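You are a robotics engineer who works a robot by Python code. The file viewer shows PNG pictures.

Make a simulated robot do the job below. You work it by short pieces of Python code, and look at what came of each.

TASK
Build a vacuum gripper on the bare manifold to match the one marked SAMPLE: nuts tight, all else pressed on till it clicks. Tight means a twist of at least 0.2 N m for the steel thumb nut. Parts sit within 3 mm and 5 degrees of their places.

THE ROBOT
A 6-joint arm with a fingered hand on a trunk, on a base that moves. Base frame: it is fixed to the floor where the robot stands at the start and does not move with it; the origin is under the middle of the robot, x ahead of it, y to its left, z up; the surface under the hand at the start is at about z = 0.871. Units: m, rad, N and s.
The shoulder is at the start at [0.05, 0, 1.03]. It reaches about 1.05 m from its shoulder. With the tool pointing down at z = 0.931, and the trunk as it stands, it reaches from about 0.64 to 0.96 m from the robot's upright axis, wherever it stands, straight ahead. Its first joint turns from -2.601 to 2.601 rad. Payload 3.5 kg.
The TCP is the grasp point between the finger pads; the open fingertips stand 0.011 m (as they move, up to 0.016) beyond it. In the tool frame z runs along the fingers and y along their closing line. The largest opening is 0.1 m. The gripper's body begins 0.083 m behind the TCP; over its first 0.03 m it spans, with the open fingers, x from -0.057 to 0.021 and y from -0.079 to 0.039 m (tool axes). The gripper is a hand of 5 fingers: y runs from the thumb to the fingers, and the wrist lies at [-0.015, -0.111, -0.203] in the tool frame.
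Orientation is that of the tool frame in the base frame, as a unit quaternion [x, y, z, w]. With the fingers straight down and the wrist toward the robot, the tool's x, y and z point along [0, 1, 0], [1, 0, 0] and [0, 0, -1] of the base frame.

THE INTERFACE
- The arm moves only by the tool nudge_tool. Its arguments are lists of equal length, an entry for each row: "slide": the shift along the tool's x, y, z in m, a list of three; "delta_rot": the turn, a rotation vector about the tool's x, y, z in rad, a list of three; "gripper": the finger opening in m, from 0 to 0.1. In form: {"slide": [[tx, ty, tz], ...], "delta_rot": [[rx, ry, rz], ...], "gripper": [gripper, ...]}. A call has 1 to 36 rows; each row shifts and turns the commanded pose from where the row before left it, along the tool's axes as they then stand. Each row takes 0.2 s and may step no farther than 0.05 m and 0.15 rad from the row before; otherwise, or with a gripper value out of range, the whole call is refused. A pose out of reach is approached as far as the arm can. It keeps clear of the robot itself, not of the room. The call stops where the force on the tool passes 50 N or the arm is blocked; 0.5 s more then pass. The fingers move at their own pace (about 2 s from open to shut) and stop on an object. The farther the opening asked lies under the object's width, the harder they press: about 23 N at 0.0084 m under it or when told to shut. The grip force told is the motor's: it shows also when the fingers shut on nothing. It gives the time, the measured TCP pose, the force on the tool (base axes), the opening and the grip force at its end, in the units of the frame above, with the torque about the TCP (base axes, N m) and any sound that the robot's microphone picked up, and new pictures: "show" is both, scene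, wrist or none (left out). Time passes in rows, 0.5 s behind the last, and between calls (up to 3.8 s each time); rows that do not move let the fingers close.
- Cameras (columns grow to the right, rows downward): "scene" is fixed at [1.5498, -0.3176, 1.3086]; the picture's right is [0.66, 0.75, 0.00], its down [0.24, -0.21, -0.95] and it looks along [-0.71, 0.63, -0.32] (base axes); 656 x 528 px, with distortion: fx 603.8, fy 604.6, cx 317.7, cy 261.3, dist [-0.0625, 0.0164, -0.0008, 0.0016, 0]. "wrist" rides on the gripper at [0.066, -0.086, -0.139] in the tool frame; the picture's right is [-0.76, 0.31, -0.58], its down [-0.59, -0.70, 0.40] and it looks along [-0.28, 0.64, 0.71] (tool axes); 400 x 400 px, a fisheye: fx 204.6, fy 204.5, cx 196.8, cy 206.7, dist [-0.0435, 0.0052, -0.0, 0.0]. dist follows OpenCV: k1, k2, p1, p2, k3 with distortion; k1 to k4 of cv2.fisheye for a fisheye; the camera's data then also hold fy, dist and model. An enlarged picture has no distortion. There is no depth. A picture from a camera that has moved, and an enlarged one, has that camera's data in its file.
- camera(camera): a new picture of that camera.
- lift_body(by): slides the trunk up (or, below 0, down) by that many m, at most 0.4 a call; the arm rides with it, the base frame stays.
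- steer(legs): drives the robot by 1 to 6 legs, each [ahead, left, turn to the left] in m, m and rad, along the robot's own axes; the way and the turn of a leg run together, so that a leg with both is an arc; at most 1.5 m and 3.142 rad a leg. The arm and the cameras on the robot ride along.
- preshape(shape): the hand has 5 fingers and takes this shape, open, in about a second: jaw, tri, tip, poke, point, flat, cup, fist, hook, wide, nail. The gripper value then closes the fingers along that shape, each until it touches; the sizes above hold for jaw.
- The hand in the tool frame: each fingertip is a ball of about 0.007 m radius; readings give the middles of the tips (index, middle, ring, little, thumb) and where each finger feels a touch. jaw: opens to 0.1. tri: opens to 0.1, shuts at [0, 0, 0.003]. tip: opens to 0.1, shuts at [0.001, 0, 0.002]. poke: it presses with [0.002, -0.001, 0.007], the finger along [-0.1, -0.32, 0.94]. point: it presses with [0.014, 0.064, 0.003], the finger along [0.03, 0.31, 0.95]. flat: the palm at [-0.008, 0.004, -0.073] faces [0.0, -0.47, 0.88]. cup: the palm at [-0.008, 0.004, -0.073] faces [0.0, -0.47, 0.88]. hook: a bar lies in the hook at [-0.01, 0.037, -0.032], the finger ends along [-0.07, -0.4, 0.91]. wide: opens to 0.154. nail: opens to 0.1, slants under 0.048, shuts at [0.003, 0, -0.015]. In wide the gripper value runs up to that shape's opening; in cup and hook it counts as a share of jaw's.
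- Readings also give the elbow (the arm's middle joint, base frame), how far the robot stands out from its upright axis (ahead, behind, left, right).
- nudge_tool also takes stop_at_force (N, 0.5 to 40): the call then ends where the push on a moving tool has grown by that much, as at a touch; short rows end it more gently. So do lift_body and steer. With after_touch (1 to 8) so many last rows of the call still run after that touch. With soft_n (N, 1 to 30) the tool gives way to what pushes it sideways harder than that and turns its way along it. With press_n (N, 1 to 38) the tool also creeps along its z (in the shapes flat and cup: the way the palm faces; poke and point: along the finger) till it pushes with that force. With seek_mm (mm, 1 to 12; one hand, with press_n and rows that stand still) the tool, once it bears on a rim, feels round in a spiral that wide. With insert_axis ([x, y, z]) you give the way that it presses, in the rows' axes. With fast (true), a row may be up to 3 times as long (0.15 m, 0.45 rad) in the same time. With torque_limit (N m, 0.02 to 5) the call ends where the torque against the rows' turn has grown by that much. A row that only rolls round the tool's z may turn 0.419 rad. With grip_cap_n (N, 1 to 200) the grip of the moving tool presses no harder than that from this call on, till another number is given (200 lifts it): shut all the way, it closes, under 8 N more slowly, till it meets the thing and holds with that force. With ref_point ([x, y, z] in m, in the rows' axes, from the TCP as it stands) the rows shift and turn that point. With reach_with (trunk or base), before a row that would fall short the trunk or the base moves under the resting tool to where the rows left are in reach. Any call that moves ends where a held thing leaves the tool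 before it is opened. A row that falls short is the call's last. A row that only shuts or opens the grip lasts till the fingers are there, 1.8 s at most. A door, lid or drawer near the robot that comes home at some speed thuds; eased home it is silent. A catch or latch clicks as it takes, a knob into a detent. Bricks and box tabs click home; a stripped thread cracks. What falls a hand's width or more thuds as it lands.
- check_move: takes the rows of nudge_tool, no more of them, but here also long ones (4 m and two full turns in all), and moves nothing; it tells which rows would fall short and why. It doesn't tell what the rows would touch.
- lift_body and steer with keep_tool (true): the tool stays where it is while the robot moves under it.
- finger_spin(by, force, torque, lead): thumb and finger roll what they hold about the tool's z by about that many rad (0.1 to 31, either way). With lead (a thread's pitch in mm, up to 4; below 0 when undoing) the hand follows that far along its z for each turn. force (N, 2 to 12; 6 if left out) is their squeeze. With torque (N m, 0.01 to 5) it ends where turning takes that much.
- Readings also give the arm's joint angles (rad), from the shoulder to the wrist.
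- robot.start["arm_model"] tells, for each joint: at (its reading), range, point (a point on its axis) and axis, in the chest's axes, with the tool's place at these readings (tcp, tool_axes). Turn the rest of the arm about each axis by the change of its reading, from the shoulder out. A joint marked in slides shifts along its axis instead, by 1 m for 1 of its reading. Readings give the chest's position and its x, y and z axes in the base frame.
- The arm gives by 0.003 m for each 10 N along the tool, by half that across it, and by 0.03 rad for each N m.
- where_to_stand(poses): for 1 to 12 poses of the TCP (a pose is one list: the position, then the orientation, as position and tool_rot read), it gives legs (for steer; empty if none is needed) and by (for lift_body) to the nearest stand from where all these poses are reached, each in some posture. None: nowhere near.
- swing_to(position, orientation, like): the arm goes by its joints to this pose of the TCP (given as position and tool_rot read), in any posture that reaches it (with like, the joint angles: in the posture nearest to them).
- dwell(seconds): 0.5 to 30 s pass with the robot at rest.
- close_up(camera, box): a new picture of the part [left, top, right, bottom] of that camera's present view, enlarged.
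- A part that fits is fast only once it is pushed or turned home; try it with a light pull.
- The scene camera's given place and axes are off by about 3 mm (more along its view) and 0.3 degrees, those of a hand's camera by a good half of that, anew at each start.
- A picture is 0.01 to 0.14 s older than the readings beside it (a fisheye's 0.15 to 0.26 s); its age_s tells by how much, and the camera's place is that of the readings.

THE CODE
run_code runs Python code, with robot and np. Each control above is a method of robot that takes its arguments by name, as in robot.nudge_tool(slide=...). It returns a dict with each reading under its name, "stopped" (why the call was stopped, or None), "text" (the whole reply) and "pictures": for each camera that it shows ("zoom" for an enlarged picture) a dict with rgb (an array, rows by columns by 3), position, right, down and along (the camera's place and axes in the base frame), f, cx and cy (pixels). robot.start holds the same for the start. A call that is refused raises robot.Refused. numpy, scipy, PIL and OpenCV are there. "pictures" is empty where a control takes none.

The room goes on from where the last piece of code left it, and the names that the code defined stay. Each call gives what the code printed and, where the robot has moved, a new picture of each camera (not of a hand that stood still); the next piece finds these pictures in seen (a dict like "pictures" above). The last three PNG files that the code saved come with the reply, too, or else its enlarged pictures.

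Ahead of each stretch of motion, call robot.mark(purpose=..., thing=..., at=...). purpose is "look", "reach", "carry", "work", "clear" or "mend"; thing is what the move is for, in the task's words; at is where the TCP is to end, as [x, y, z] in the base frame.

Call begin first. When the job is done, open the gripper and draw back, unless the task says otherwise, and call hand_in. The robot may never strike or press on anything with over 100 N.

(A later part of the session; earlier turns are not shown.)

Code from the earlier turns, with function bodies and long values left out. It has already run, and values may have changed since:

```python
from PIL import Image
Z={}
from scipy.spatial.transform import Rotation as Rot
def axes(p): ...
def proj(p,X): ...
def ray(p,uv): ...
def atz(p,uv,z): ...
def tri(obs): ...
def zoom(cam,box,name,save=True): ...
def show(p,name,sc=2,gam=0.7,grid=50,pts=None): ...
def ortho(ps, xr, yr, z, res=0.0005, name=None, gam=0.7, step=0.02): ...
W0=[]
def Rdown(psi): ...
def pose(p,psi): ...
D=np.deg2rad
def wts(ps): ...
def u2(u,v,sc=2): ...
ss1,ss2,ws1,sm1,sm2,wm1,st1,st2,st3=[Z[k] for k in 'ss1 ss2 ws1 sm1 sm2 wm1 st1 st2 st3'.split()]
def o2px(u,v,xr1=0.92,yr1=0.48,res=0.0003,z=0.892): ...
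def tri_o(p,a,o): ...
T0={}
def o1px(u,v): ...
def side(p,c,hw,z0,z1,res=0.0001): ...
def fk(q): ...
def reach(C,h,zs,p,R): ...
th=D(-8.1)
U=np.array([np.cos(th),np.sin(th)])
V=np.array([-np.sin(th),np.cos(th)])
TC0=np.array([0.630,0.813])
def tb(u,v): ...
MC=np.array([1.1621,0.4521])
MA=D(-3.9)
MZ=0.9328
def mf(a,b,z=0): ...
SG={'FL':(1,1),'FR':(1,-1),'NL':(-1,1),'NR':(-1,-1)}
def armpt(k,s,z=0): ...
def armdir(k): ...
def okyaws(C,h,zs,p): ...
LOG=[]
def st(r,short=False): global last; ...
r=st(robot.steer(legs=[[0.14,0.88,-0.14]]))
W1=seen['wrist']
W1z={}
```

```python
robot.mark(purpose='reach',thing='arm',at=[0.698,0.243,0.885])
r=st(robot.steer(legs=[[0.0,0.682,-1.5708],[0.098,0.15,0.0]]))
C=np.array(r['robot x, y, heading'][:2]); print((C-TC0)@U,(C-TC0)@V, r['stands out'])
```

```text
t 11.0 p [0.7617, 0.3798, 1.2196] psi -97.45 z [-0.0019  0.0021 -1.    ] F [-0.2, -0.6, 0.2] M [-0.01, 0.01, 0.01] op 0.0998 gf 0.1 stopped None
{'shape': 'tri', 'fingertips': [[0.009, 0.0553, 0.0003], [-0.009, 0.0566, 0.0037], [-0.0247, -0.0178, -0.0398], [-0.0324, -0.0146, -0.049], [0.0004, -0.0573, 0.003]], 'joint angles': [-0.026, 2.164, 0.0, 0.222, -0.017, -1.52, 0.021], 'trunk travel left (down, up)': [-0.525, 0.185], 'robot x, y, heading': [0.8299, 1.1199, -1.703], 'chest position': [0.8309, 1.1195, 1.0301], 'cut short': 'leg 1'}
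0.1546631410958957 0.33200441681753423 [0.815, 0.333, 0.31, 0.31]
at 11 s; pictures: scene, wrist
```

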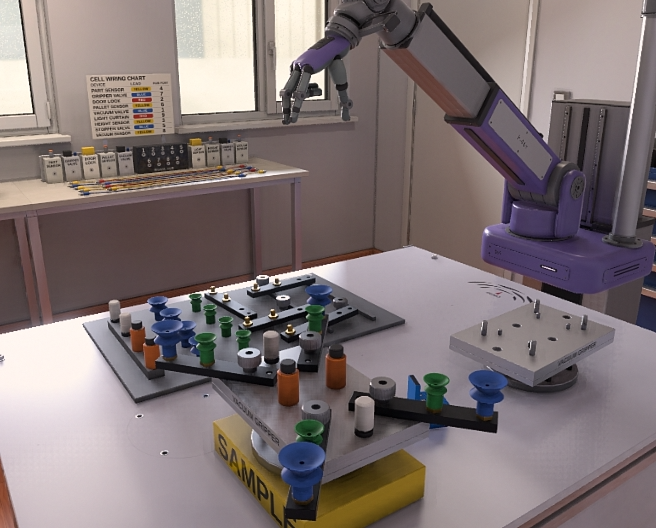

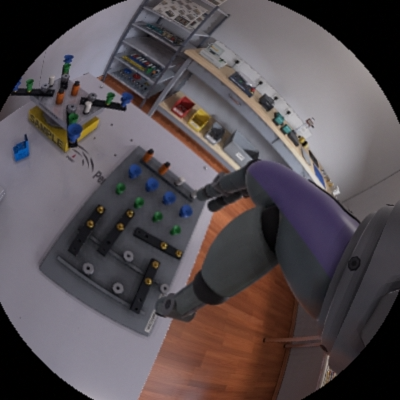

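```python
print(last['text'][-200:])
src=r'''
import numpy as np, cv2
from scipy.spatial.transform import Rotation as Rot
from scipy.ndimage import map_coordinates, gaussian_filter
mm=1e-3
def T_(p=(0,0,0),R=None):
    T=np.eye(4); T[:3,3]=p
    if R is not None: T[:3,:3]=R
    return T
def Rz(a): return Rot.from_rotvec([0,0,a]).as_matrix()
def ap(T,X): return np.asarray(X)@T[:3,:3].T+T[:3,3]
def inv(T): return T_(-T[:3,:3].T@T[:3,3],T[:3,:3].T)
class Rev:
    # solid of revolution: prof = outer (r,z) in mm with z rising; circ = circles (r,z) that show as edges; inner = (r,z) of the hollow
    def __init__(s,prof,circ,inner=None,c=(0,0,0),sil=True):
        s.p=np.array(prof,float)*mm; s.circ=np.array(circ,float).reshape(-1,2)*mm; s.inner=None if inner is None else np.array(inner,float)*mm; s.c=np.array(c,float)*mm; s.sil=sil
    def inside(s,X,e=0.12*mm):
        X=X-s.c; r=np.hypot(X[...,0],X[...,1]); z=X[...,2]
        k=(z>s.p[0,1]+e)&(z<s.p[-1,1]-e)&(r<np.interp(z,s.p[:,1],s.p[:,0])-e)
        if s.inner is not None: k&=r>np.interp(z,s.inner[:,1],s.inner[:,0])+e
        return k
    def edges(s,o,ds=0.7*mm):
        o=o-s.c; P=[];T=[]
        for r,z in s.circ:
            n=max(12,int(2*np.pi*r/ds)); a=np.arange(n)*2*np.pi/n
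            P.append(np.stack([r*np.cos(a),r*np.sin(a),np.full(n,z)],1)); T.append(np.stack([-np.sin(a),np.cos(a),0*a],1))
        ro=np.hypot(o[0],o[1]); ao=np.arctan2(o[1],o[0])
        if s.sil:
          for (r0,z0),(r1,z1) in zip(s.p[:-1],s.p[1:]):
            if z1-z0<2*mm: continue
            c=(r0+(r1-r0)/(z1-z0)*(o[2]-z0))/ro
            if abs(c)>=0.97: continue
            for sg in (-1,1):
                a=ao+sg*np.arccos(c); e=np.array([np.cos(a),np.sin(a)])
                A=np.r_[r0*e,z0];B=np.r_[r1*e,z1]; L=np.linalg.norm(B-A); n=max(2,int(L/ds)); t=(np.arange(n)+.5)/n
                P.append(A+t[:,None]*(B-A)); T.append(np.tile((B-A)/L,(n,1)))
        if not P: return np.zeros((0,3)),np.zeros((0,3))
        return np.vstack(P)+s.c,np.vstack(T)
class Prism:
    def __init__(s,poly,z0,z1,ds=2.0,which='tbv'):
        s.v=np.array(poly,float)*mm; s.z0=z0*mm; s.z1=z1*mm; P=[];T=[]; n=len(s.v); segs=[]
        for i in range(n):
            a,b=s.v[i],s.v[(i+1)%n]
            if 't' in which: segs.append((np.r_[a,s.z1],np.r_[b,s.z1]))
            if 'b' in which: segs.append((np.r_[a,s.z0],np.r_[b,s.z0]))
            if 'v' in which: segs.append((np.r_[a,s.z0],np.r_[a,s.z1]))
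        for A,B in segs:
            L=np.linalg.norm(B-A); k=max(2,int(L/(ds*mm)) if L>0.03 else int(L/(min(ds,1.0)*mm))); t=(np.arange(k)+.5)/k
            P.append(A+t[:,None]*(B-A)); T.append(np.tile((B-A)/L,(k,1)))
        s.P=np.vstack(P); s.T=np.vstack(T)
    def inside(s,X,e=0.12*mm):
        k=(X[...,2]>s.z0+e)&(X[...,2]<s.z1-e); n=len(s.v)
        for i in range(n):
            a,b=s.v[i],s.v[(i+1)%n]; d=(b-a)/np.linalg.norm(b-a)
            k&=((X[...,1]-a[1])*d[0]-(X[...,0]-a[0])*d[1])>e
        return k
    def edges(s,o): return s.P,s.T
class Circ(Rev):
    def __init__(s,r,c): Rev.__init__(s,[(0,0),(0,0.001)],[(r,0)],c=c,sil=False)
    def inside(s,X,e=0): return np.zeros(X.shape[:-1],bool)
class Obj:
    def __init__(s,prims,T,name=''): s.prims=prims; s.T=T.copy(); s.name=name
def seg_dist(P,o,A,B):
    d=o-P; L=np.linalg.norm(d,axis=1,keepdims=True); d=d/L; best=np.full(len(P),9.)
    for t in np.linspace(0,1,max(2,int(np.linalg.norm(B-A)/0.003))):
        Q=A+t*(B-A); s_=np.clip(((Q-P)*d).sum(1),0,L[:,0]); best=np.minimum(best,np.linalg.norm(P+d*s_[:,None]-Q,axis=1))
    return best
STEPS=np.r_[np.arange(0.4,6,0.4),np.arange(6,40,1.0),np.arange(40,120,2.5)]*mm
def visible_edges(ob,o,occ,caps,pic=None,proj=None):
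    ol=ap(inv(ob.T),o); E=[p.edges(ol) for p in ob.prims]; Pl=np.vstack([e[0] for e in E]); Tl=np.vstack([e[1] for e in E])
    if pic is not None:
        uv=proj(pic,ap(ob.T,Pl)); h,w=pic['rgb'].shape[:2]; k=(uv[:,0]>4)&(uv[:,0]<w-5)&(uv[:,1]>4)&(uv[:,1]<h-5); Pl=Pl[k];Tl=Tl[k]
    if len(Pl)==0: return Pl,Tl
    P=ap(ob.T,Pl); d=o-P; d/=np.linalg.norm(d,axis=1,keepdims=True); X=P[:,None,:]+d[:,None,:]*STEPS[None,:,None]; k=np.ones(len(P),bool)
    for q in occ:
        Xl=ap(inv(q.T),X)
        if np.min(np.linalg.norm(Xl[:,::4],axis=-1))>0.16: continue
        for pr in q.prims: k&=~pr.inside(Xl).any(1)
    for A,B,r in caps: k&=seg_dist(P,o,A,B)>r
    return Pl[k],Tl[k]
def prep(pic):
    if '_f' not in pic:
        f=np.sqrt(pic['rgb'].astype(np.float32)/255.); pic['_f']=np.stack([gaussian_filter(f[...,c],0.8) for c in range(3)])
    return pic['_f']
def search(pic,uv,n,rng):
    f=prep(pic); t=np.stack([-n[:,1],n[:,0]],1); s=np.arange(-rng-1,rng+1.01,0.5); prof=0
    for a in (-1.5,0,1.5):
        Q=uv[:,None,:]+s[None,:,None]*n[:,None,:]+a*t[:,None,:]
        prof=prof+np.stack([map_coordinates(f[c],[Q[...,1],Q[...,0]],order=1,mode='nearest') for c in range(3)],-1)/3
    g=np.linalg.norm(prof[:,2:]-prof[:,:-2],axis=-1); s=s[1:-1]
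    pk=np.zeros_like(g); m=(g[:,1:-1]>=g[:,:-2])&(g[:,1:-1]>g[:,2:]); pk[:,1:-1]=np.where(m,g[:,1:-1],0)
    sc=np.minimum(pk,0.08)*np.exp(-0.5*(s/(0.6*rng))**2)+0.02*pk; i=np.clip(sc.argmax(1),1,len(s)-2); j=np.arange(len(uv))
    a,b,c=g[j,i-1],g[j,i],g[j,i+1]; off=0.5*(a-c)/np.minimum(a-2*b+c,-1e-9)
    return s[i]+np.clip(off,-1,1)*0.5, np.clip((pk[j,i]-0.006)/0.03,0,1)
'''
open('edg.py','w').write(src); exec(src)
def hexa(cx,r=8.1): return [(cx+r*np.cos(a),r*np.sin(a)) for a in D(30+60*np.arange(6))]
DIM=dict(s0=-9.,s1=135.,stud=23.2,n1=76.2,n2=124.,w=11.)
def arm_model(d=DIM):
    pr=[Prism([(d['s0'],-d['w']),(d['s1'],-d['w']),(d['s1'],d['w']),(d['s0'],d['w'])],0,10),Circ(3.6,(0,0,10)),Circ(4.6,(d['stud'],0,10))]
    for s in (d['n1'],d['n2']): pr+=[Prism(hexa(s),10,14,which='t'),Rev([(4,14),(4,22),(2.6,23.5)],[],c=(s,0,0))]
    return pr
NUT=[Rev([(8,0),(8,7.9),(13,8),(13,20.2),(12.2,21)],[(8,0),(13,8),(12.4,21),(4.3,21)])]
GRN=[Rev([(8,0),(8,14),(11.1,17.5),(6.8,22.5),(12.5,28.5),(12.5,29)],[(8,0),(11.1,17.5),(12.5,28.8)])]
BLU=[Rev([(8,0),(8,14),(16,19),(9.8,26),(18,35),(18,35.5)],[(8,0),(16,19),(18,35.3)])]
VAL=[Rev([(10.2,0),(11,1),(11,36),(10,37),(8,37.1),(8,45),(7,46)],[(11,0.7),(8,37),(6.5,46)])]
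SIL=[Rev([(9,0),(9,34),(6.8,36)],[(9,0.4),(8.8,6.5),(8.6,35)])]
MD=dict(a=70.,b=105.,sa=40.,sb=66.,pa=25.2,pb=48.2,ha=30.,hb=88.4)
def man_model(d=MD):
    pr=[Prism([(-d['a'],-d['b']),(d['a'],-d['b']),(d['a'],d['b']),(-d['a'],d['b'])],-20,0,ds=3,which='t')]
    for a,b in SG.values():
        pr+=[Rev([(4,0),(4,19),(3,21)],[(4,0),(3,21)],c=(a*d['sa'],b*d['sb'],0)),Rev([(3,0),(3,7),(1.6,8.4)],[(3,0)],c=(a*d['pa'],b*d['pb'],0))]
    for a,b in [(d['ha'],0),(-d['ha'],0),(0,d['hb']),(0,-d['hb'])]: pr.append(Circ(6.6,(a,b,0)))
    return pr
OB={'man':Obj(man_model(),T_([*MC,MZ],Rz(MA)),'man')}
def arm_from(pa,sa,za,pb,sb,zb):
    d=pb-pa; ex=d/np.linalg.norm(d); a0=np.arctan2(zb-za,sb-sa); ey=np.cross([0,0,1],ex); ey/=np.linalg.norm(ey)
    R=np.stack([ex,ey,np.cross(ex,ey)],1)@Rot.from_rotvec([0,a0,0]).as_matrix()
    return T_(pa-R@np.array([sa,0,za])*mm,R)
OB['A']=Obj(arm_model(),arm_from(T0['Apin'],0,10,T0['An2'],124,23.5))
OB['B']=Obj(arm_model(),arm_from(T0['Bstud'],23.2,10,T0['Bn2'],124,23.5))
OB['C']=Obj(arm_model(),arm_from(T0['Cpin'],0,10,T0['Cn2'],124,23.5))
OB['D']=Obj(arm_model(),arm_from(T0['Dn1'],76.2,23.5,T0['Dn2'],124,23.5))
TZ=0.8765
for i in '1234':
    OB['N'+i]=Obj(NUT,T_([*T0['N'+i][:2],TZ])); OB['G'+i]=Obj(GRN,T_([*T0['G'+i][:2],TZ])); OB['B'+i]=Obj(BLU,T_([*T0['B'+i][:2],TZ]))
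for i in '12': OB['V'+i]=Obj(VAL,T_([*T0['V'+i][:2],0.891])); OB['S'+i]=Obj(SIL,T_([*T0['S'+i][:2],0.8905]))
for k in OB: OB[k].name=k
def look(cam,X,size,name=None,full=None):
    # enlarged picture of a region of the given size (m) round X
    p=full or robot.camera(camera=cam)['pictures'][cam]; X=np.array(X,float); c=proj(p,X); dist=np.linalg.norm(X-p['position'])
    h,w=p['rgb'].shape[:2]; bw=max(size/dist*p['f'],w/6.); bh=bw*h/w
    l=np.clip(c[0]-bw/2,0,w-bw); t=np.clip(c[1]-bh/2,0,h-bh)
    return zoom(cam,[l,t,l+bw,t+bh],name or 'tmp',False)
def overlay(pic,obs,caps=(),sc=2,occ=None,gam=0.7):
    im=(255*(pic['rgb']/255.)**gam).astype(np.uint8); im=cv2.resize(im,None,fx=sc,fy=sc,interpolation=cv2.INTER_CUBIC)
    for ob in obs:
        Pl,Tl=visible_edges(ob,np.array(pic['position']),occ or obs,caps,pic,proj)
        if len(Pl)==0: continue
        for q in proj(pic,ap(ob.T,Pl)): cv2.circle(im,(int(round(((q[0]+.5)*sc-.5)*16)),int(round(((q[1]+.5)*sc-.5)*16))),11,(255,30,30),-1,cv2.LINE_AA,4)
    return im
def save(name,*ims):
    h=max(i.shape[0] for i in ims); Image.fromarray(np.hstack([np.pad(i,((0,h-i.shape[0]),(0,0),(0,0))) for i in ims])).save(name+'.png')
W2f=robot.camera(camera='wrist')['pictures']['wrist']
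W2=[look('wrist',[x,y,0.89],0.13,full=W2f) for x in (0.65,0.75,0.84) for y in (0.38,0.28,0.18,0.07)]
save('v1',overlay(W2[0],list(OB.values()),sc=1.5),overlay(W2[4],list(OB.values()),sc=1.5))
save('v2',overlay(st2,list(OB.values())))
save('v3',overlay(sm2,list(OB.values())))
```

```text
9, -1.703]
stands out: [0.815, 0.333, 0.31, 0.31]
chest position: [0.8309, 1.1195, 1.0301]
chest axes: [[-0.1311, -0.9914, -0.0009], [0.9914, -0.1311, -0.0008], [0.0007, -0.001, 1.0]]
cut short: leg 1
at 11 s; pictures: v1.png, v2.png, v3.png
```

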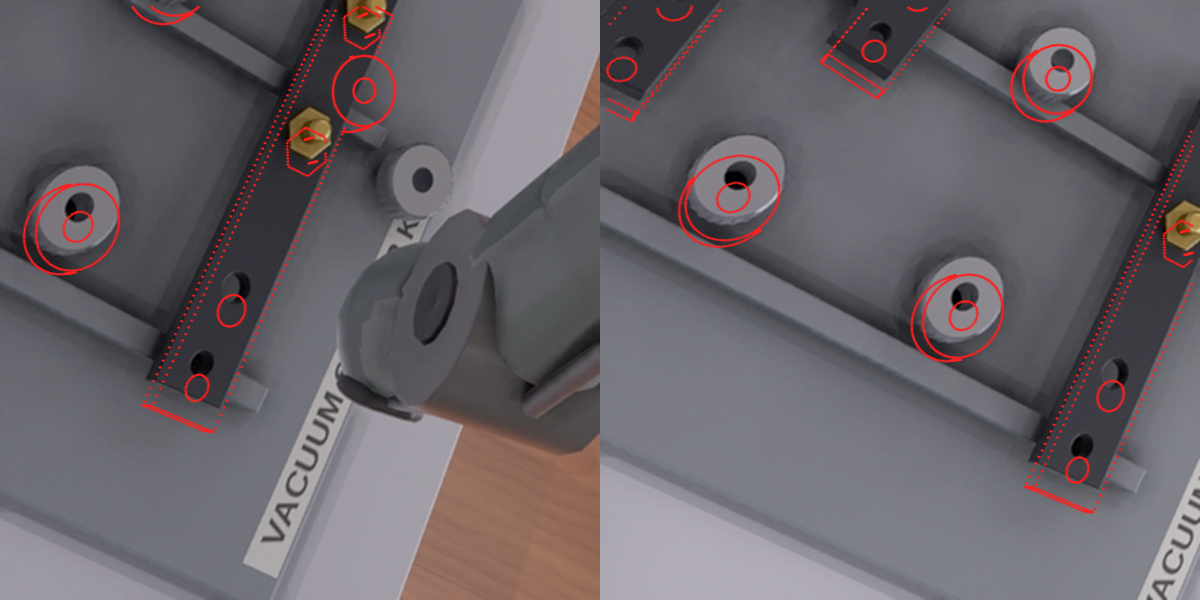

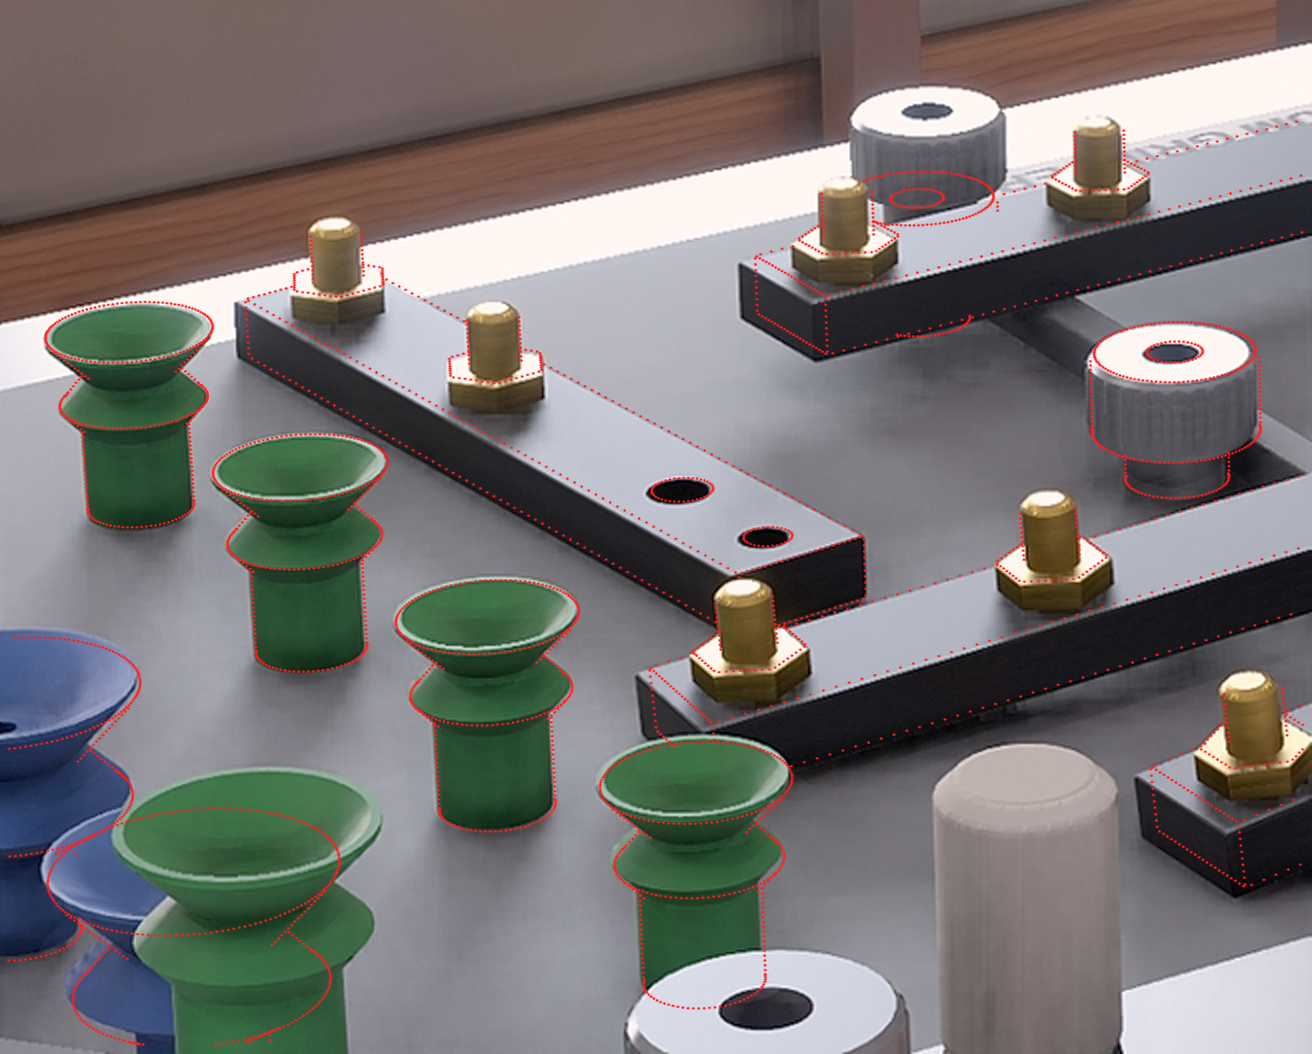

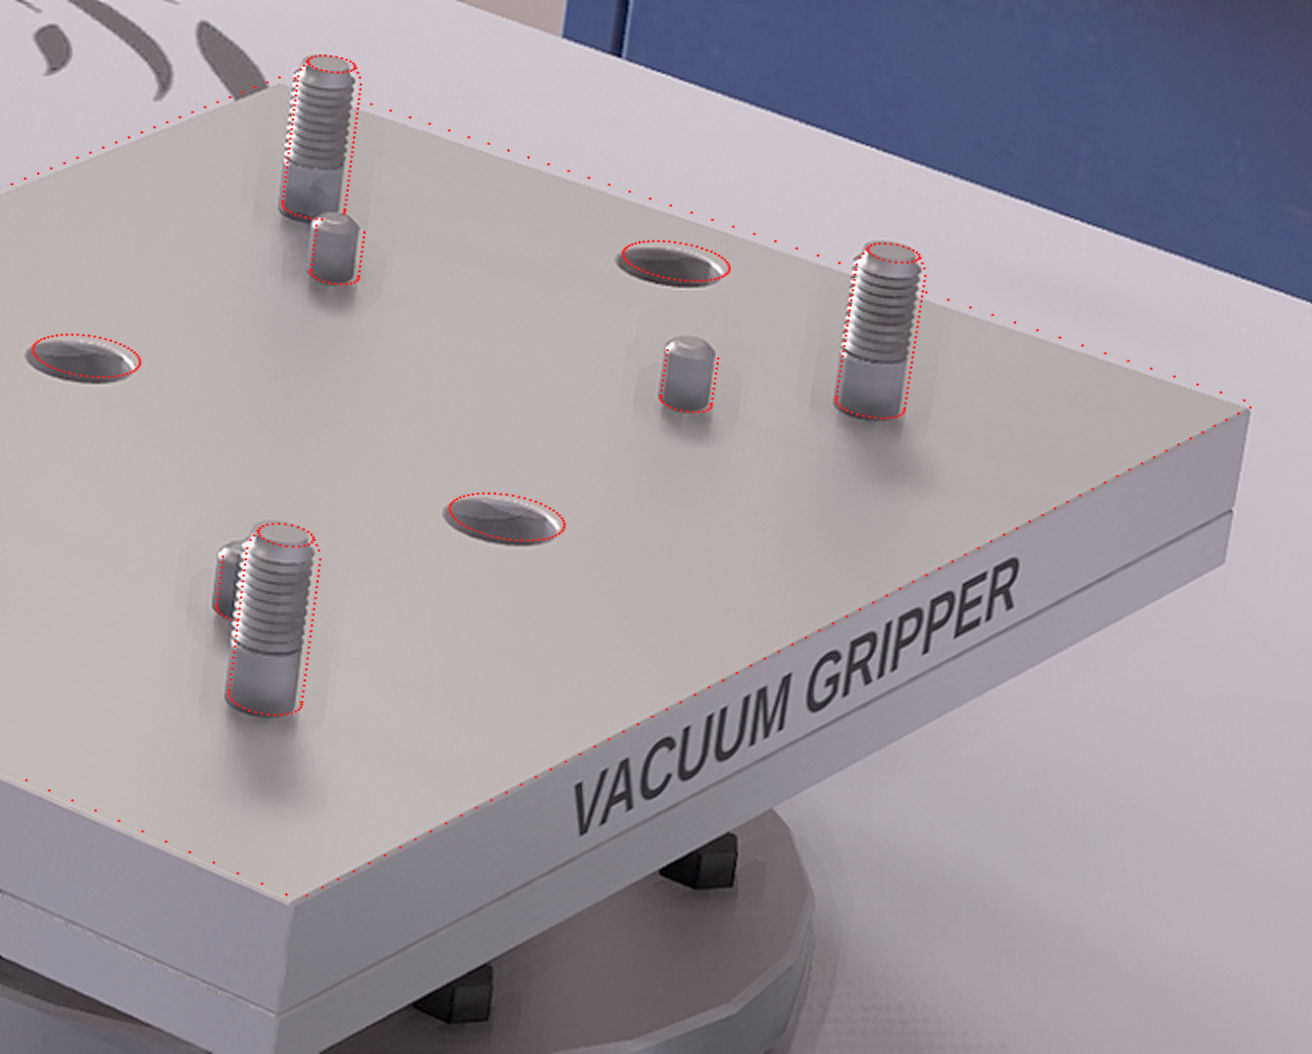

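```python
src2=r'''
class View:
    def __init__(s,pics,sig,caps=(),name=''):
        s.raw=pics; s.sig=np.array(sig,float); s.d=np.zeros(6); s.d0=np.zeros(6); s.caps=caps; s.name=name
        for p in pics: prep(p)
    def fix(s,p):
        q=dict(p); R=Rot.from_rotvec(s.d[3:]).as_matrix(); q['position']=np.array(p['position'])+s.d[:3]
        for k in ('right','down','along'): q[k]=R@np.array(p[k])
        return q
    @property
    def pics(s): return [s.fix(p) for p in s.raw]
def fit(views,obs,free,occ=None,rngs=(12,8,5,3,2.5),verbose=True,neff=6.,spx=0.5):
    # free: {name: 6 sigmas (world translation, world rotation)} about the starting pose
    occ=occ or obs; fo=[o for o in obs if o.name in free]; io={o.name:6*i for i,o in enumerate(fo)}; n0=6*len(fo); N=n0+6*len(views)
    Ts={o.name:getattr(o,'Tprior',None) if getattr(o,'Tprior',None) is not None else o.T.copy() for o in fo}; cache={}
    for it,rng in enumerate(rngs):
        M=[]
        for vi,v in enumerate(views):
            for pi,p in enumerate(v.pics):
                for o in obs:
                    key=(vi,pi,o.name)
                    if key not in cache or it in (2,):
                        c=proj(p,o.T[:3,3]); h,w=p['rgb'].shape[:2]; m=p['f']*(0.15 if len(o.prims)>1 else 0.05)/np.linalg.norm(o.T[:3,3]-p['position'])*2
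                        if not(-m<c[0]<w+m and -m<c[1]<h+m): cache[key]=(np.zeros((0,3)),)*2
                        else: cache[key]=visible_edges(o,p['position'],occ,v.caps,p,proj)
                    Pl,Tl=cache[key]
                    if len(Pl)<3: continue
                    X=ap(o.T,Pl); uv=proj(p,X); t=proj(p,X+1e-4*Tl@o.T[:3,:3].T)-uv; t/=np.linalg.norm(t,axis=1,keepdims=True)+1e-12; n=np.stack([t[:,1],-t[:,0]],1)
                    s_,w=search(p,uv,n,rng); M.append((vi,pi,o,Pl,n,uv+n*s_[:,None],w))
        for sub in range(3):
            H=np.zeros((N,N)); g=np.zeros(N); stat={}; PC=[v.pics for v in views]
            for vi,pi,o,Pl,n,e,w in M:
                p=PC[vi][pi]; X=ap(o.T,Pl); uv=proj(p,X); r=((uv-e)*n).sum(1)
                G=np.stack([((proj(p,X+1e-5*a)-uv)*n).sum(1)/1e-5 for a in np.eye(3)],1)
                c=max(0.8,rng*0.35/(1+0.5*sub)); W=w/(1+(r/c)**2)/(spx**2*neff)
                J=[-G,-np.cross(X-p['position'],G)]; idx=list(range(n0+6*vi,n0+6*vi+6))
                if o.name in io: J+=[G,np.cross(X-o.T[:3,3],G)]; idx+=list(range(io[o.name],io[o.name]+6))
                J=np.hstack(J); H[np.ix_(idx,idx)]+=J.T@(J*W[:,None]); g[idx]+=J.T@(W*r)
                a=stat.setdefault((views[vi].name,o.name),[0,0]); a[0]+=len(r); a[1]+=int(((np.abs(r)<1.2)&(w>0.2)).sum())
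            for o in fo:
                i=io[o.name]; sg=np.maximum(np.array(free[o.name],float),1e-7); d=np.r_[o.T[:3,3]-Ts[o.name][:3,3],Rot.from_matrix(o.T[:3,:3]@Ts[o.name][:3,:3].T).as_rotvec()]
                H[i:i+6,i:i+6]+=np.diag(1/sg**2); g[i:i+6]+=d/sg**2
            for vi,v in enumerate(views):
                i=n0+6*vi; sg=np.maximum(v.sig,1e-7); H[i:i+6,i:i+6]+=np.diag(1/sg**2); g[i:i+6]+=(v.d-v.d0)/sg**2
            x=-np.linalg.solve(H,g)
            for o in fo:
                i=io[o.name]; o.T[:3,3]+=x[i:i+3]; o.T[:3,:3]=Rot.from_rotvec(x[i+3:i+6]).as_matrix()@o.T[:3,:3]
            for vi,v in enumerate(views): v.d+=x[n0+6*vi:n0+6*vi+6]
    sd=np.sqrt(np.diag(np.linalg.inv(H)))
    if verbose:
        for vi,v in enumerate(views): print(' view',v.name,np.round(v.d*1000,1),' '.join('%s %d/%d'%(k[1],a[1],a[0]) for k,a in stat.items() if k[0]==v.name))
        for o in fo:
            R=o.T[:3,:3]; print(' ',o.name,o.T[:3,3],'axis',np.round(R[:,2],3),'yaw %.2f'%np.rad2deg(np.arctan2(R[1,0],R[0,0])),'sd',np.round(sd[io[o.name]:io[o.name]+6]*1000,1))
    return stat
'''
open('edg2.py','w').write(src2); exec(src2)
def Ttool(r): return T_(r['position'],Rot.from_quat(r['tool_rot']).as_matrix())
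def handcaps(r,T=None):
    T=Ttool(r) if T is None else T; f=np.array(r['fingertips']); out=[]
    for i in (0,1):
        k=np.array([f[i][0]*0.9,0.035+0.5*(f[i][1]-0.02),-0.04]); out+=[(f[i],k,0.0095),(k,np.array([f[i][0],0.03,-0.085]),0.012)]
    k=np.array([0.002,-0.028+0.6*(f[4][1]+0.01),-0.022]); k2=np.array([0.002,-0.035,-0.065]); out+=[(f[4],k,0.0105),(k,k2,0.013),(k2,np.array([0.0,-0.03,-0.11]),0.022)]
    return [(ap(T,a),ap(T,b),r_) for a,b,r_ in out]
DIM.update(s0=-9.5,s1=137.,w=11.)
for k in 'ABCD': OB[k].prims=arm_model()
OB['N4'].T[:2,3]=[0.640,0.359]
SV=View([st1,st2,st3,sm1,sm2],[.003,.003,.003,.005,.005,.005],name='S')
V0=View([p for p in W0 if p['f']>300]+[wm1],[.002,.002,.002,.004,.004,.004],caps=handcaps(robot.start),name='W0')
V2=View(W2,[.003,.003,.002,.004,.004,.004],caps=handcaps(last),name='W2')
print([round(p['f']) for p in W0],[round(p['f']) for p in W2])
# coarse start for the new view from nut N2
X=T0['N3']; o,d=ray(W2[4],u2(1061-600,61,1.5)); Xo=o+d*(X[2]-o[2])/d[2]; print(X-Xo); V2.d[:3]=X-Xo
print('N4',atz(V2.pics[0],u2(422,179,1.5),0.8975))
OB['N4'].T[:2,3]=atz(V2.pics[0],u2(422,179,1.5),0.8975)[:2]
import time; t0=time.time()
free={k:[.003,.003,.001,0,0,0] for k in OB}
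for k in 'ABCD': free[k]=[.003,.003,.003,.02,.02,.02]
free['man']=[.003,.003,.003,0,0,.02]
fit([SV,V0,V2],list(OB.values()),free); print(time.time()-t0)
save('v1',overlay(V2.pics[0],list(OB.values()),sc=1.5),overlay(V2.pics[5],list(OB.values()),sc=1.5))
save('v2',overlay(SV.pics[1],list(OB.values())))
```

```text
[409, 482, 403, 223, 275, 691, 777, 684, 547, 244, 952, 1030, 944, 770, 498, 1113, 1183, 1103, 893, 615] [846, 1060, 1153, 1183, 811, 981, 1109, 1130, 657, 851, 961, 1004]
[-0.0015  0.0062  0.    ]
N4 [0.6275 0.3537 0.8975]
 view S [ 2.9 -1.4 -3.9  0.7  4.9 -0.5] G1 561/604 B1 306/348 G2 317/347 B2 232/361 B3 372/552 B4 325/572 V1 214/229 S1 167/206 V2 198/272 S2 152/194 A 374/466 B 388/605 C 498/640 D 614/653 N3 532/596 G3 289/303 N4 291/315 G4 261/302 N1 186/230 N2 90/296 man 998/1414
 view W0 [ 0.9  0.7 -2.5 -1.9  2.  -0.4] man 909/1106 A 587/935 B 1291/1962 C 1093/1569 D 354/546 N1 412/518 N2 323/398 N3 667/732 G1 227/284 G2 546/598 B2 459/459 G3 414/479 B1 432/432 B3 503/540 G4 365/426 B4 760/764 V1 606/626 S2 534/642 S1 435/507 V2 332/379
 view W2 [-0.1  4.1 -1.3  3.3  2.9  0.1] D 973/1468 N2 566/628 N4 216/272 A 983/1616 G1 547/674 N3 709/838 B1 742/750 G2 799/937 B2 1034/1034 G3 672/812 S1 141/184 B3 1037/1038 V1 484/503 S2 416/524 B 1218/2033 C 871/1361 N1 571/590 G4 724/892 B4 850/852 V2 561/607
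  man [1.1624 0.4518 0.93  ] axis [0. 0. 1.] yaw -3.95 sd [0.7 0.9 0.3 0.  0.  1.7]
  A [0.7383 0.2416 0.8762] axis [-0.005 -0.037  0.999] yaw 177.87 sd [0.6 0.6 0.2 3.1 0.7 1.7]
  B [0.8038 0.3313 0.8858] axis [-0.024 -0.067  0.997] yaw -100.65 sd [0.6 0.6 0.3 0.8 2.7 1.7]
  C [0.8657 0.3657 0.8902] axis [ 0.006 -0.1    0.995] yaw -95.88 sd [0.7 0.6 0.3 0.6 2.6 1.7]
  D [0.6827 0.4281 0.8842] axis [0.026 0.    1.   ] yaw -95.09 sd [0.7 0.6 0.3 0.7 2.6 1.8]
  N1 [0.8193 0.3866 0.8763] axis [-0.  0.  1.] yaw 0.00 sd [0.7 0.6 0.3 0.  0.  0. ]
  G1 [0.6457 0.1894 0.8766] axis [-0. -0.  1.] yaw -0.00 sd [0.6 0.6 0.2 0.  0.  0. ]
  B1 [0.6358 0.1198 0.8773] axis [ 0. -0.  1.] yaw 0.00 sd [0.6 0.6 0.2 0.  0.  0. ]
  N2 [0.7397 0.3981 0.8764] axis [ 0. -0.  1.] yaw 0.00 sd [0.7 0.6 0.3 0.  0.  0. ]
  G2 [0.7084 0.1804 0.8766] axis [-0. -0.  1.] yaw 0.00 sd [0.6 0.6 0.2 0.  0.  0. ]
  B2 [0.6984 0.1108 0.8772] axis [-0. -0.  1.] yaw 0.00 sd [0.6 0.6 0.2 0.  0.  0. ]
  N3 [0.7425 0.3151 0.8765] axis [-0.  0.  1.] yaw 0.00 sd [0.6 0.6 0.2 0.  0.  0. ]
  G3 [0.7711 0.1714 0.8765] axis [-0.  0.  1.] yaw -0.00 sd [0.6 0.6 0.2 0.  0.  0. ]
  B3 [0.7611 0.1018 0.877 ] axis [-0. -0.  1.] yaw -0.00 sd [0.6 0.6 0.2 0.  0.  0. ]
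  N4 [0.6276 0.3538 0.8763] axis [-0.  0.  1.] yaw 0.00 sd [0.7 0.7 0.3 0.  0.  0. ]
  G4 [0.8339 0.1624 0.8765] axis [-0.  0.  1.] yaw -0.00 sd [0.6 0.6 0.2 0.  0.  0. ]
  B4 [0.8237 0.0928 0.8769] axis [-0.  0.  1.] yaw -0.00 sd [0.6 0.6 0.2 0.  0.  0. ]
  V1 [0.7504 0.0272 0.8908] axis [0. 0. 1.] yaw 0.00 sd [0.7 0.6 0.2 0.  0.  0. ]
  S1 [0.6251 0.0452 0.8908] axis [ 0. -0.  1.] yaw 0.00 sd [0.6 0.7 0.3 0.  0.  0. ]
  V2 [0.8131 0.0181 0.8908] axis [ 0. -0.  1.] yaw 0.00 sd [0.7 0.6 0.2 0.  0.  0. ]
  S2 [0.6877 0.0362 0.8906] axis [0. 0. 1.] yaw -0.00 sd [0.7 0.6 0.2 0.  0.  0. ]
31.090683460235596
at 11 s; pictures: v1.png, v2.png
```

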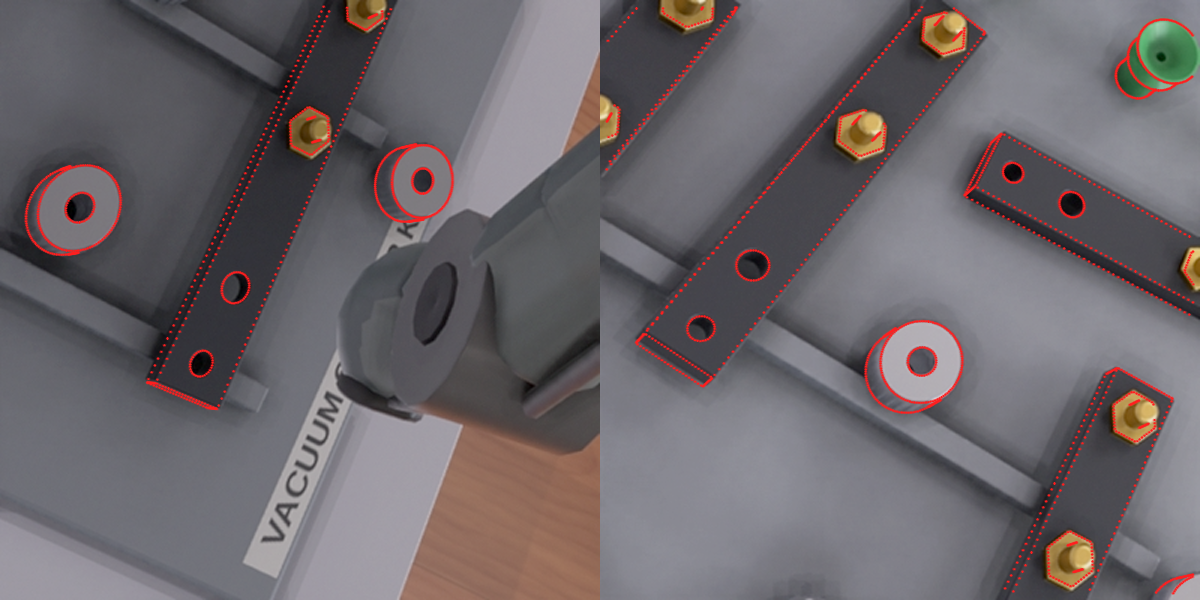

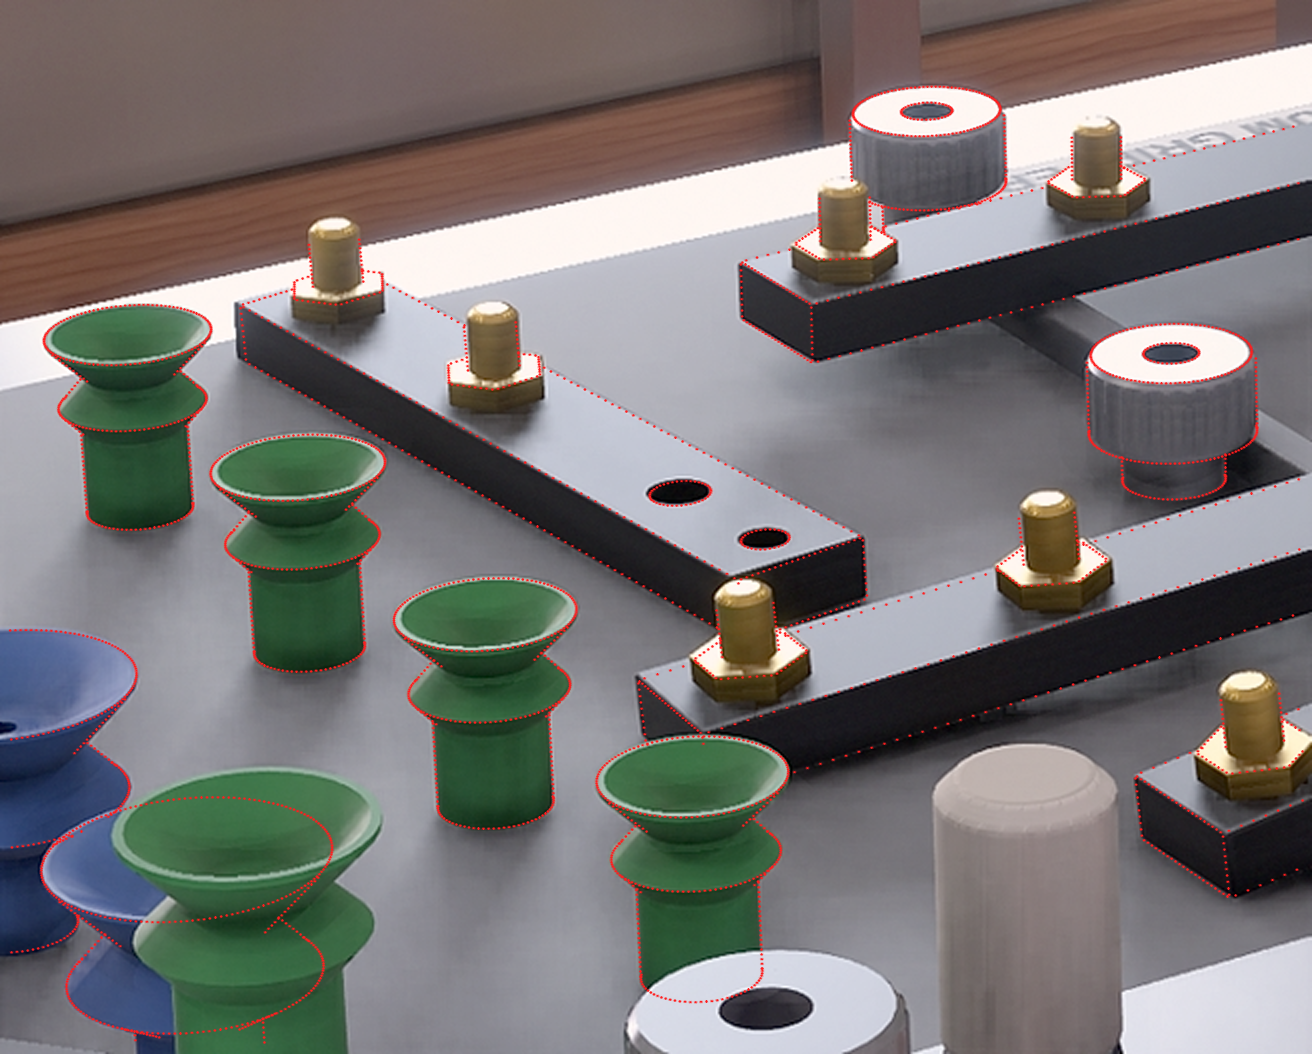

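```python
def score(views,obs,occ):
    tot=0
    for v in views:
        for p in v.pics:
            f=prep(p)
            for o in obs:
                Pl,Tl=visible_edges(o,p['position'],[o],v.caps,p,proj)
                if len(Pl)<3: continue
                X=ap(o.T,Pl); uv=proj(p,X); t=proj(p,X+1e-4*Tl@o.T[:3,:3].T)-uv; t/=np.linalg.norm(t,axis=1,keepdims=True)+1e-12; n=np.stack([t[:,1],-t[:,0]],1)
                a=uv+n*0.7;b=uv-n*0.7
                g=np.linalg.norm([map_coordinates(f[c],[a[:,1],a[:,0]],order=1)-map_coordinates(f[c],[b[:,1],b[:,0]],order=1) for c in range(3)],axis=0)
                tot+=np.sqrt(g+0.005).sum()-np.sqrt(0.02)*len(g)
    return tot
arms=[OB[k] for k in 'ABCD']
VA=[View([st2,st3],SV.sig,name='S'),View([p for p in V0.raw if p['f']>600][:5],V0.sig,V0.caps,'W0'),View([W2[i] for i in (0,1,5,8,9)],V2.sig,V2.caps,'W2')]
for a,b in zip(VA,(SV,V0,V2)): a.d=b.d.copy(); a.d0=b.d.copy(); a.sig=np.zeros(6)
def noroll(o):
    ex=o.T[:3,0]; ey=np.cross([0,0,1],ex); ey/=np.linalg.norm(ey); o.T[:3,:3]=np.stack([ex,ey,np.cross(ex,ey)],1)
DIM['w']=12.
for o in arms: noroll(o); o.prims=arm_model()
fr={'A':[.003,.003,.003,0,.02,.02],**{k:[.003,.003,.003,.02,0,.02] for k in 'BCD'}}
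fit(VA,arms,fr,rngs=(5,3,2.5))
for key,vals in dict(w=np.arange(11,12.6,.25),s0=np.arange(-11,-8,.5),s1=np.arange(135.5,139.6,.5),stud=np.arange(22.5,24,.25),n1=np.arange(75.5,77,.25),n2=np.arange(123,125,.25)).items():
    sc=[]
    for x in vals:
        d=dict(DIM); d[key]=x
        for o in arms: o.prims=arm_model(d)
        sc.append(score(VA,arms,arms))
    DIM[key]=float(vals[int(np.argmax(sc))]); print(key,DIM[key],np.round(sc))
for o in arms: o.prims=arm_model()
```

```text
view S [ 2.9 -1.4 -3.9  0.7  4.9 -0.5] A 381/476 B 500/645 C 490/650 D 584/656
 view W0 [ 0.9  0.7 -2.5 -1.9  2.  -0.4] B 366/602 C 486/752 A 36/72
 view W2 [-0.1  4.1 -1.3  3.3  2.9  0.1] D 856/1036 A 637/774 B 885/1195 C 707/987
  A [0.7386 0.2411 0.8766] axis [-0.001  0.     1.   ] yaw 178.03 sd [0.  0.  0.  0.  0.6 0.5]
  B [0.804  0.3312 0.8857] axis [-0.013 -0.065  0.998] yaw -100.94 sd [0.  0.  0.1 0.7 0.  0.5]
  C [0.8663 0.3656 0.8905] axis [-0.01  -0.1    0.995] yaw -95.95 sd [0.  0.  0.1 0.6 0.  0.5]
  D [0.6825 0.4282 0.8842] axis [0.    0.003 1.   ] yaw -94.97 sd [0.1 0.  0.1 0.6 0.  0.8]
w 11.75 [1378. 1536. 1642. 1661. 1615. 1503. 1365.]
s0 -9.0 [1620. 1612. 1627. 1661. 1696. 1690.]
s1 137.0 [1561. 1590. 1659. 1696. 1632. 1571. 1556. 1560. 1552.]
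stud 23.5 [1648. 1668. 1686. 1697. 1698. 1689.]
n1 75.75 [1721. 1734. 1721. 1691. 1654. 1617.]
n2 124.0 [1639. 1659. 1685. 1717. 1734. 1727. 1700. 1666.]
at 11 s; pictures: none, as the robot has not moved
```

```python
DIM.update(w=11.7,s0=-8.8,s1=137.,stud=23.4,n1=75.8,n2=124.)
for o in arms: o.prims=arm_model()
from scipy.ndimage import gaussian_filter1d
def split(R):
    # R = exp(tilt) * Rdown(psi); psi is kept near the robot's heading
    z=R[:,2]; a=np.cross([0,0,-1.],z); s=np.linalg.norm(a); tl=a/max(s,1e-12)*np.arctan2(s,-z[2])
    R0=Rot.from_rotvec(-tl).as_matrix()@R; psi=np.arctan2(R0[1,1],R0[0,1]); h=last['robot x, y, heading'][2]+0.35
    return (psi-h+np.pi)%(2*np.pi)-np.pi+h, tl[:2]
def join(psi,tl): return Rot.from_rotvec([tl[0],tl[1],0]).as_matrix()@Rdown(psi)
def vec(T): psi,tl=split(T[:3,:3]); return np.r_[T[:3,3],psi,tl]
def unvec(v): return T_(v[:3],join(v[3],v[4:6]))
GRIP=0.1
def plan(ways,g=None,v=0.04,w=0.13,blend=0.6,start=None,gspan=(0,0.7),minrows=2,ease=True):
    Q=np.array([vec(Ttool(last) if start is None else start)]+[vec(T) for T in ways])
    dl=np.maximum(np.maximum(np.linalg.norm(np.diff(Q[:,:3],axis=0),axis=1)/v,np.linalg.norm(np.diff(Q[:,3:],axis=0),axis=1)/w),1e-6); s=np.r_[0,np.cumsum(dl)]; L=s[-1]
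    ss=np.linspace(0,L,400); Pq=np.stack([np.interp(ss,s,Q[:,i]) for i in range(6)],1)
    if len(Q)>2 and blend>0:
        sg=min(blend/L*400,60); pad=int(4*sg)+1
        E=np.vstack([2*Pq[0]-Pq[pad:0:-1],Pq,2*Pq[-1]-Pq[-2:-pad-2:-1]]); Pq=gaussian_filter1d(E,sg,axis=0)[pad:-pad]
    n=max(minrows,int(np.ceil(L+(2 if ease and L>1.5 else 0))))
    vel=np.minimum(1,np.minimum((np.arange(n)+1)/3.,(n-np.arange(n))/3.)) if ease else np.ones(n); t=np.cumsum(vel)/vel.sum()*L
    Ts=[unvec(np.array([np.interp(x,ss,Pq[:,i]) for i in range(6)])) for x in t]
    g=GRIP if g is None else g; u=np.clip(((np.arange(n)+1)/n-gspan[0])/(gspan[1]-gspan[0]),0,1); gs=GRIP+(g-GRIP)*u
    return Ts,gs
def rows(Ts,gs,start=None):
    T=Ttool(last) if start is None else start; sl=[];dr=[]
    for N in Ts:
        Dl=inv(T)@N; sl.append([float(x) for x in Dl[:3,3]]); dr.append([float(x) for x in Rot.from_matrix(Dl[:3,:3]).as_rotvec()]); T=N
    return dict(slide=sl,delta_rot=dr,gripper=[float(x) for x in gs])
def lq(T):
    b=last['robot x, y, heading']; return reach(b[:2],b[2],last['chest position'][2],T[:3,3],T[:3,:3])
def go(ways,g=None,hold=0,kw={},dry=False,**k):
    global GRIP,CMD
    Ts,gs=plan(ways,g,**k); Ts=Ts+[Ts[-1]]*hold; gs=list(gs)+[gs[-1]]*hold; rw=rows(Ts,gs); A=np.array([lq(T) for T in Ts])
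    bad=A[:,0].min()<0.482 or A[:,0].max()>0.8105 or A[:,1].max()>1.99
    if dry or bad: print('rows',len(Ts),'L %.3f..%.3f q6max %.2f'%(A[:,0].min(),A[:,0].max(),A[:,1].max()), robot.check_move(**rw)['text'] if len(Ts)<=36 else '')
    if dry: return Ts
    assert not bad
    r=robot.nudge_tool(**rw,**kw); GRIP=float(gs[-1]); CMD=Ts[-1]; st(r,True)
    E=Ttool(r); print('   err mm',np.round((E[:3,3]-CMD[:3,3])*1000,1),'mrad',np.round(Rot.from_matrix(E[:3,:3]@CMD[:3,:3].T).as_rotvec()*1000,1),{k:v for k,v in r.items() if k not in STD})
    return r
STD=set(robot.start.keys())|{'pictures','text'}
def up(T,dz,dx=0,dy=0): N=T.copy(); N[:3,3]+=[dx,dy,dz]; return N
def arm_grasp(o,s,opt,zc=0.0075):
    # tool pose on the arm; ball middles (tool z 0.003) zc above the arm's underside
    ex,ey,ez=o.T[:3,:3].T; x=ex if opt=='i' else -ex; z=-ez; R=np.stack([x,np.cross(z,x),z],1)
    return T_(ap(o.T,[s,0,zc+0.003]),R)
WOFF=np.array([0.0019,0.0028,0.0])   # my map minus the robot's readings
G=arm_grasp(OB['A'],0.045,'ii'); G[:3,3]-=WOFF; print(G[:3,3])
robot.mark(purpose='reach',thing='arm',at=[float(x) for x in G[:3,3]])
r=go([up(G,0.10),up(G,0.035)],g=0.042,hold=1,v=0.045)
print(r['fingertips'],r['joint angles'],r['chest position'])
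```

```text
[0.6917 0.2398 0.887 ]
t 14.4 p [0.6928, 0.24, 0.9212] psi -92.06 z [-0.    -0.002 -1.   ] F [-0.5, -0.2, -0.2] M [0.0, 0.02, -0.01] op 0.0434 gf 0.1 stopped None
   err mm [ 1.1  0.2 -0.8] mrad [-1.9  1.2 -1.5] {"joints allow a turn about the tool's z of": [1.396, -0.873]}
[[0.0091, 0.0284, 0.0034], [-0.0092, 0.028, 0.003], [-0.0234, -0.0163, -0.0408], [-0.0328, -0.016, -0.0488], [0.0002, -0.0288, 0.0027]] [0.063, 1.702, 0.0, 0.257, 0.113, -1.059, -0.182] [0.8304, 1.1195, 1.0301]
at 14 s; pictures: scene, wrist
```

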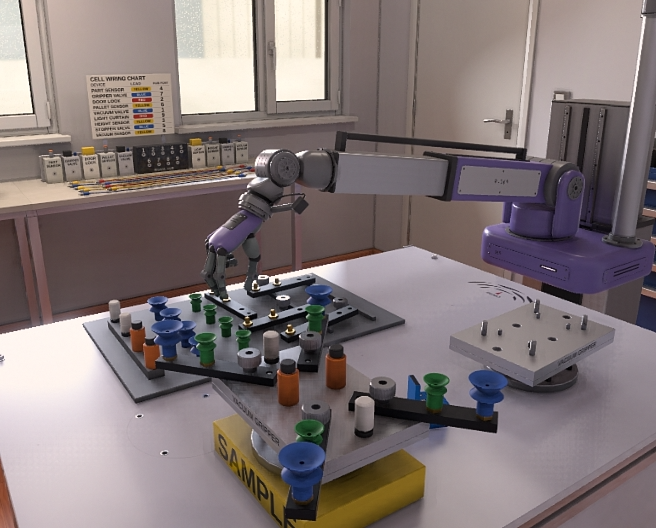

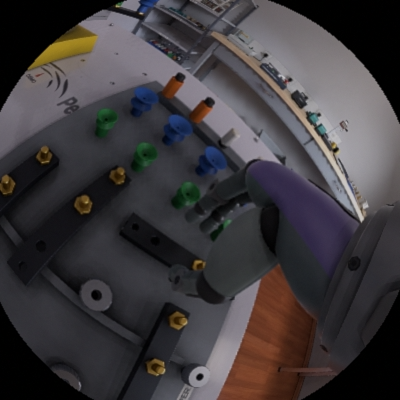

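```python
def circ_overlay(im,pic,C3,r,sc,col=(0,255,255)):
    o=np.array(pic['position'])
    for c in C3:
        d=c-o; d/=np.linalg.norm(d); a=np.cross(d,[0,0,1.]); a/=np.linalg.norm(a); b=np.cross(d,a); t=np.linspace(0,2*np.pi,40,endpoint=False)
        for q in proj(pic,c+r*(np.cos(t)[:,None]*a+np.sin(t)[:,None]*b)): cv2.circle(im,(int(((q[0]+.5)*sc-.5)*16),int(((q[1]+.5)*sc-.5)*16)),11,col,-1,cv2.LINE_AA,4)
    return im
MOUNT=np.array([-0.0021,-0.0010,0.002,0.0025,-0.0026,0.0002])
def wview(pics,r=None,name='W',sig=(.002,.002,.002,.003,.003,.003)):
    r=r or last; R=Ttool(r)[:3,:3]; T=Ttool(r); T[:3,3]+=WOFF
    v=View(pics,sig,handcaps(r,T),name); v.d=np.r_[R@MOUNT[:3]+WOFF,R@MOUNT[3:]]; v.d0=v.d.copy(); v.T=Ttool(r); v.r=r; return v
def sview(pics,r=None):
    r=r or last; T=Ttool(r); T[:3,3]+=WOFF
    v=View(pics,np.zeros(6),handcaps(r,T),'S'); v.d=SV.d.copy(); v.d0=SV.d.copy(); return v
Wf3=seen['wrist']; Sf3=seen['scene']
pc=[look('wrist',X,0.07,full=Wf3) for X in ([0.715,0.24,0.90],[0.742,0.315,0.89],[0.79,0.24,0.9],[0.77,0.17,0.89],[0.71,0.18,0.89],[0.675,0.33,0.9])]
V3=wview(pc,name='W3'); print(np.round(V3.d*1000,1))
near=[OB[k] for k in 'A B D N3 G2 G3 G4 B2 B3'.split()]
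fit([V3],near,{},rngs=(25,15,8,4,2.5))
S3=sview([look('scene',[0.695,0.24,0.915],0.1,full=Sf3)])
tips=ap(Ttool(last),np.array(last['fingertips'])[[0,1,4]])+WOFF
pw=V3.fix(look('wrist',Ttool(last)[:3,3],0.085,full=Wf3))
a=circ_overlay(overlay(pw,near,V3.caps,sc=2.5,gam=0.5),pw,tips,0.007,2.5)
b=circ_overlay(overlay(S3.pics[0],near,S3.caps,sc=2),S3.pics[0],tips,0.007,2)
save('v1',a); save('v2',b)
```

```text
[-0.2  3.9 -2.   2.6  2.5 -0.2]
 view W3 [ 0.6  2.7 -3.4  4.   0.4 -1.2] A 262/294 G2 178/247 B 312/448 D 223/276 N3 190/285 G3 159/235 G4 9/9 B3 106/121 B2 58/82
at 14 s; pictures: v1.png, v2.png
```

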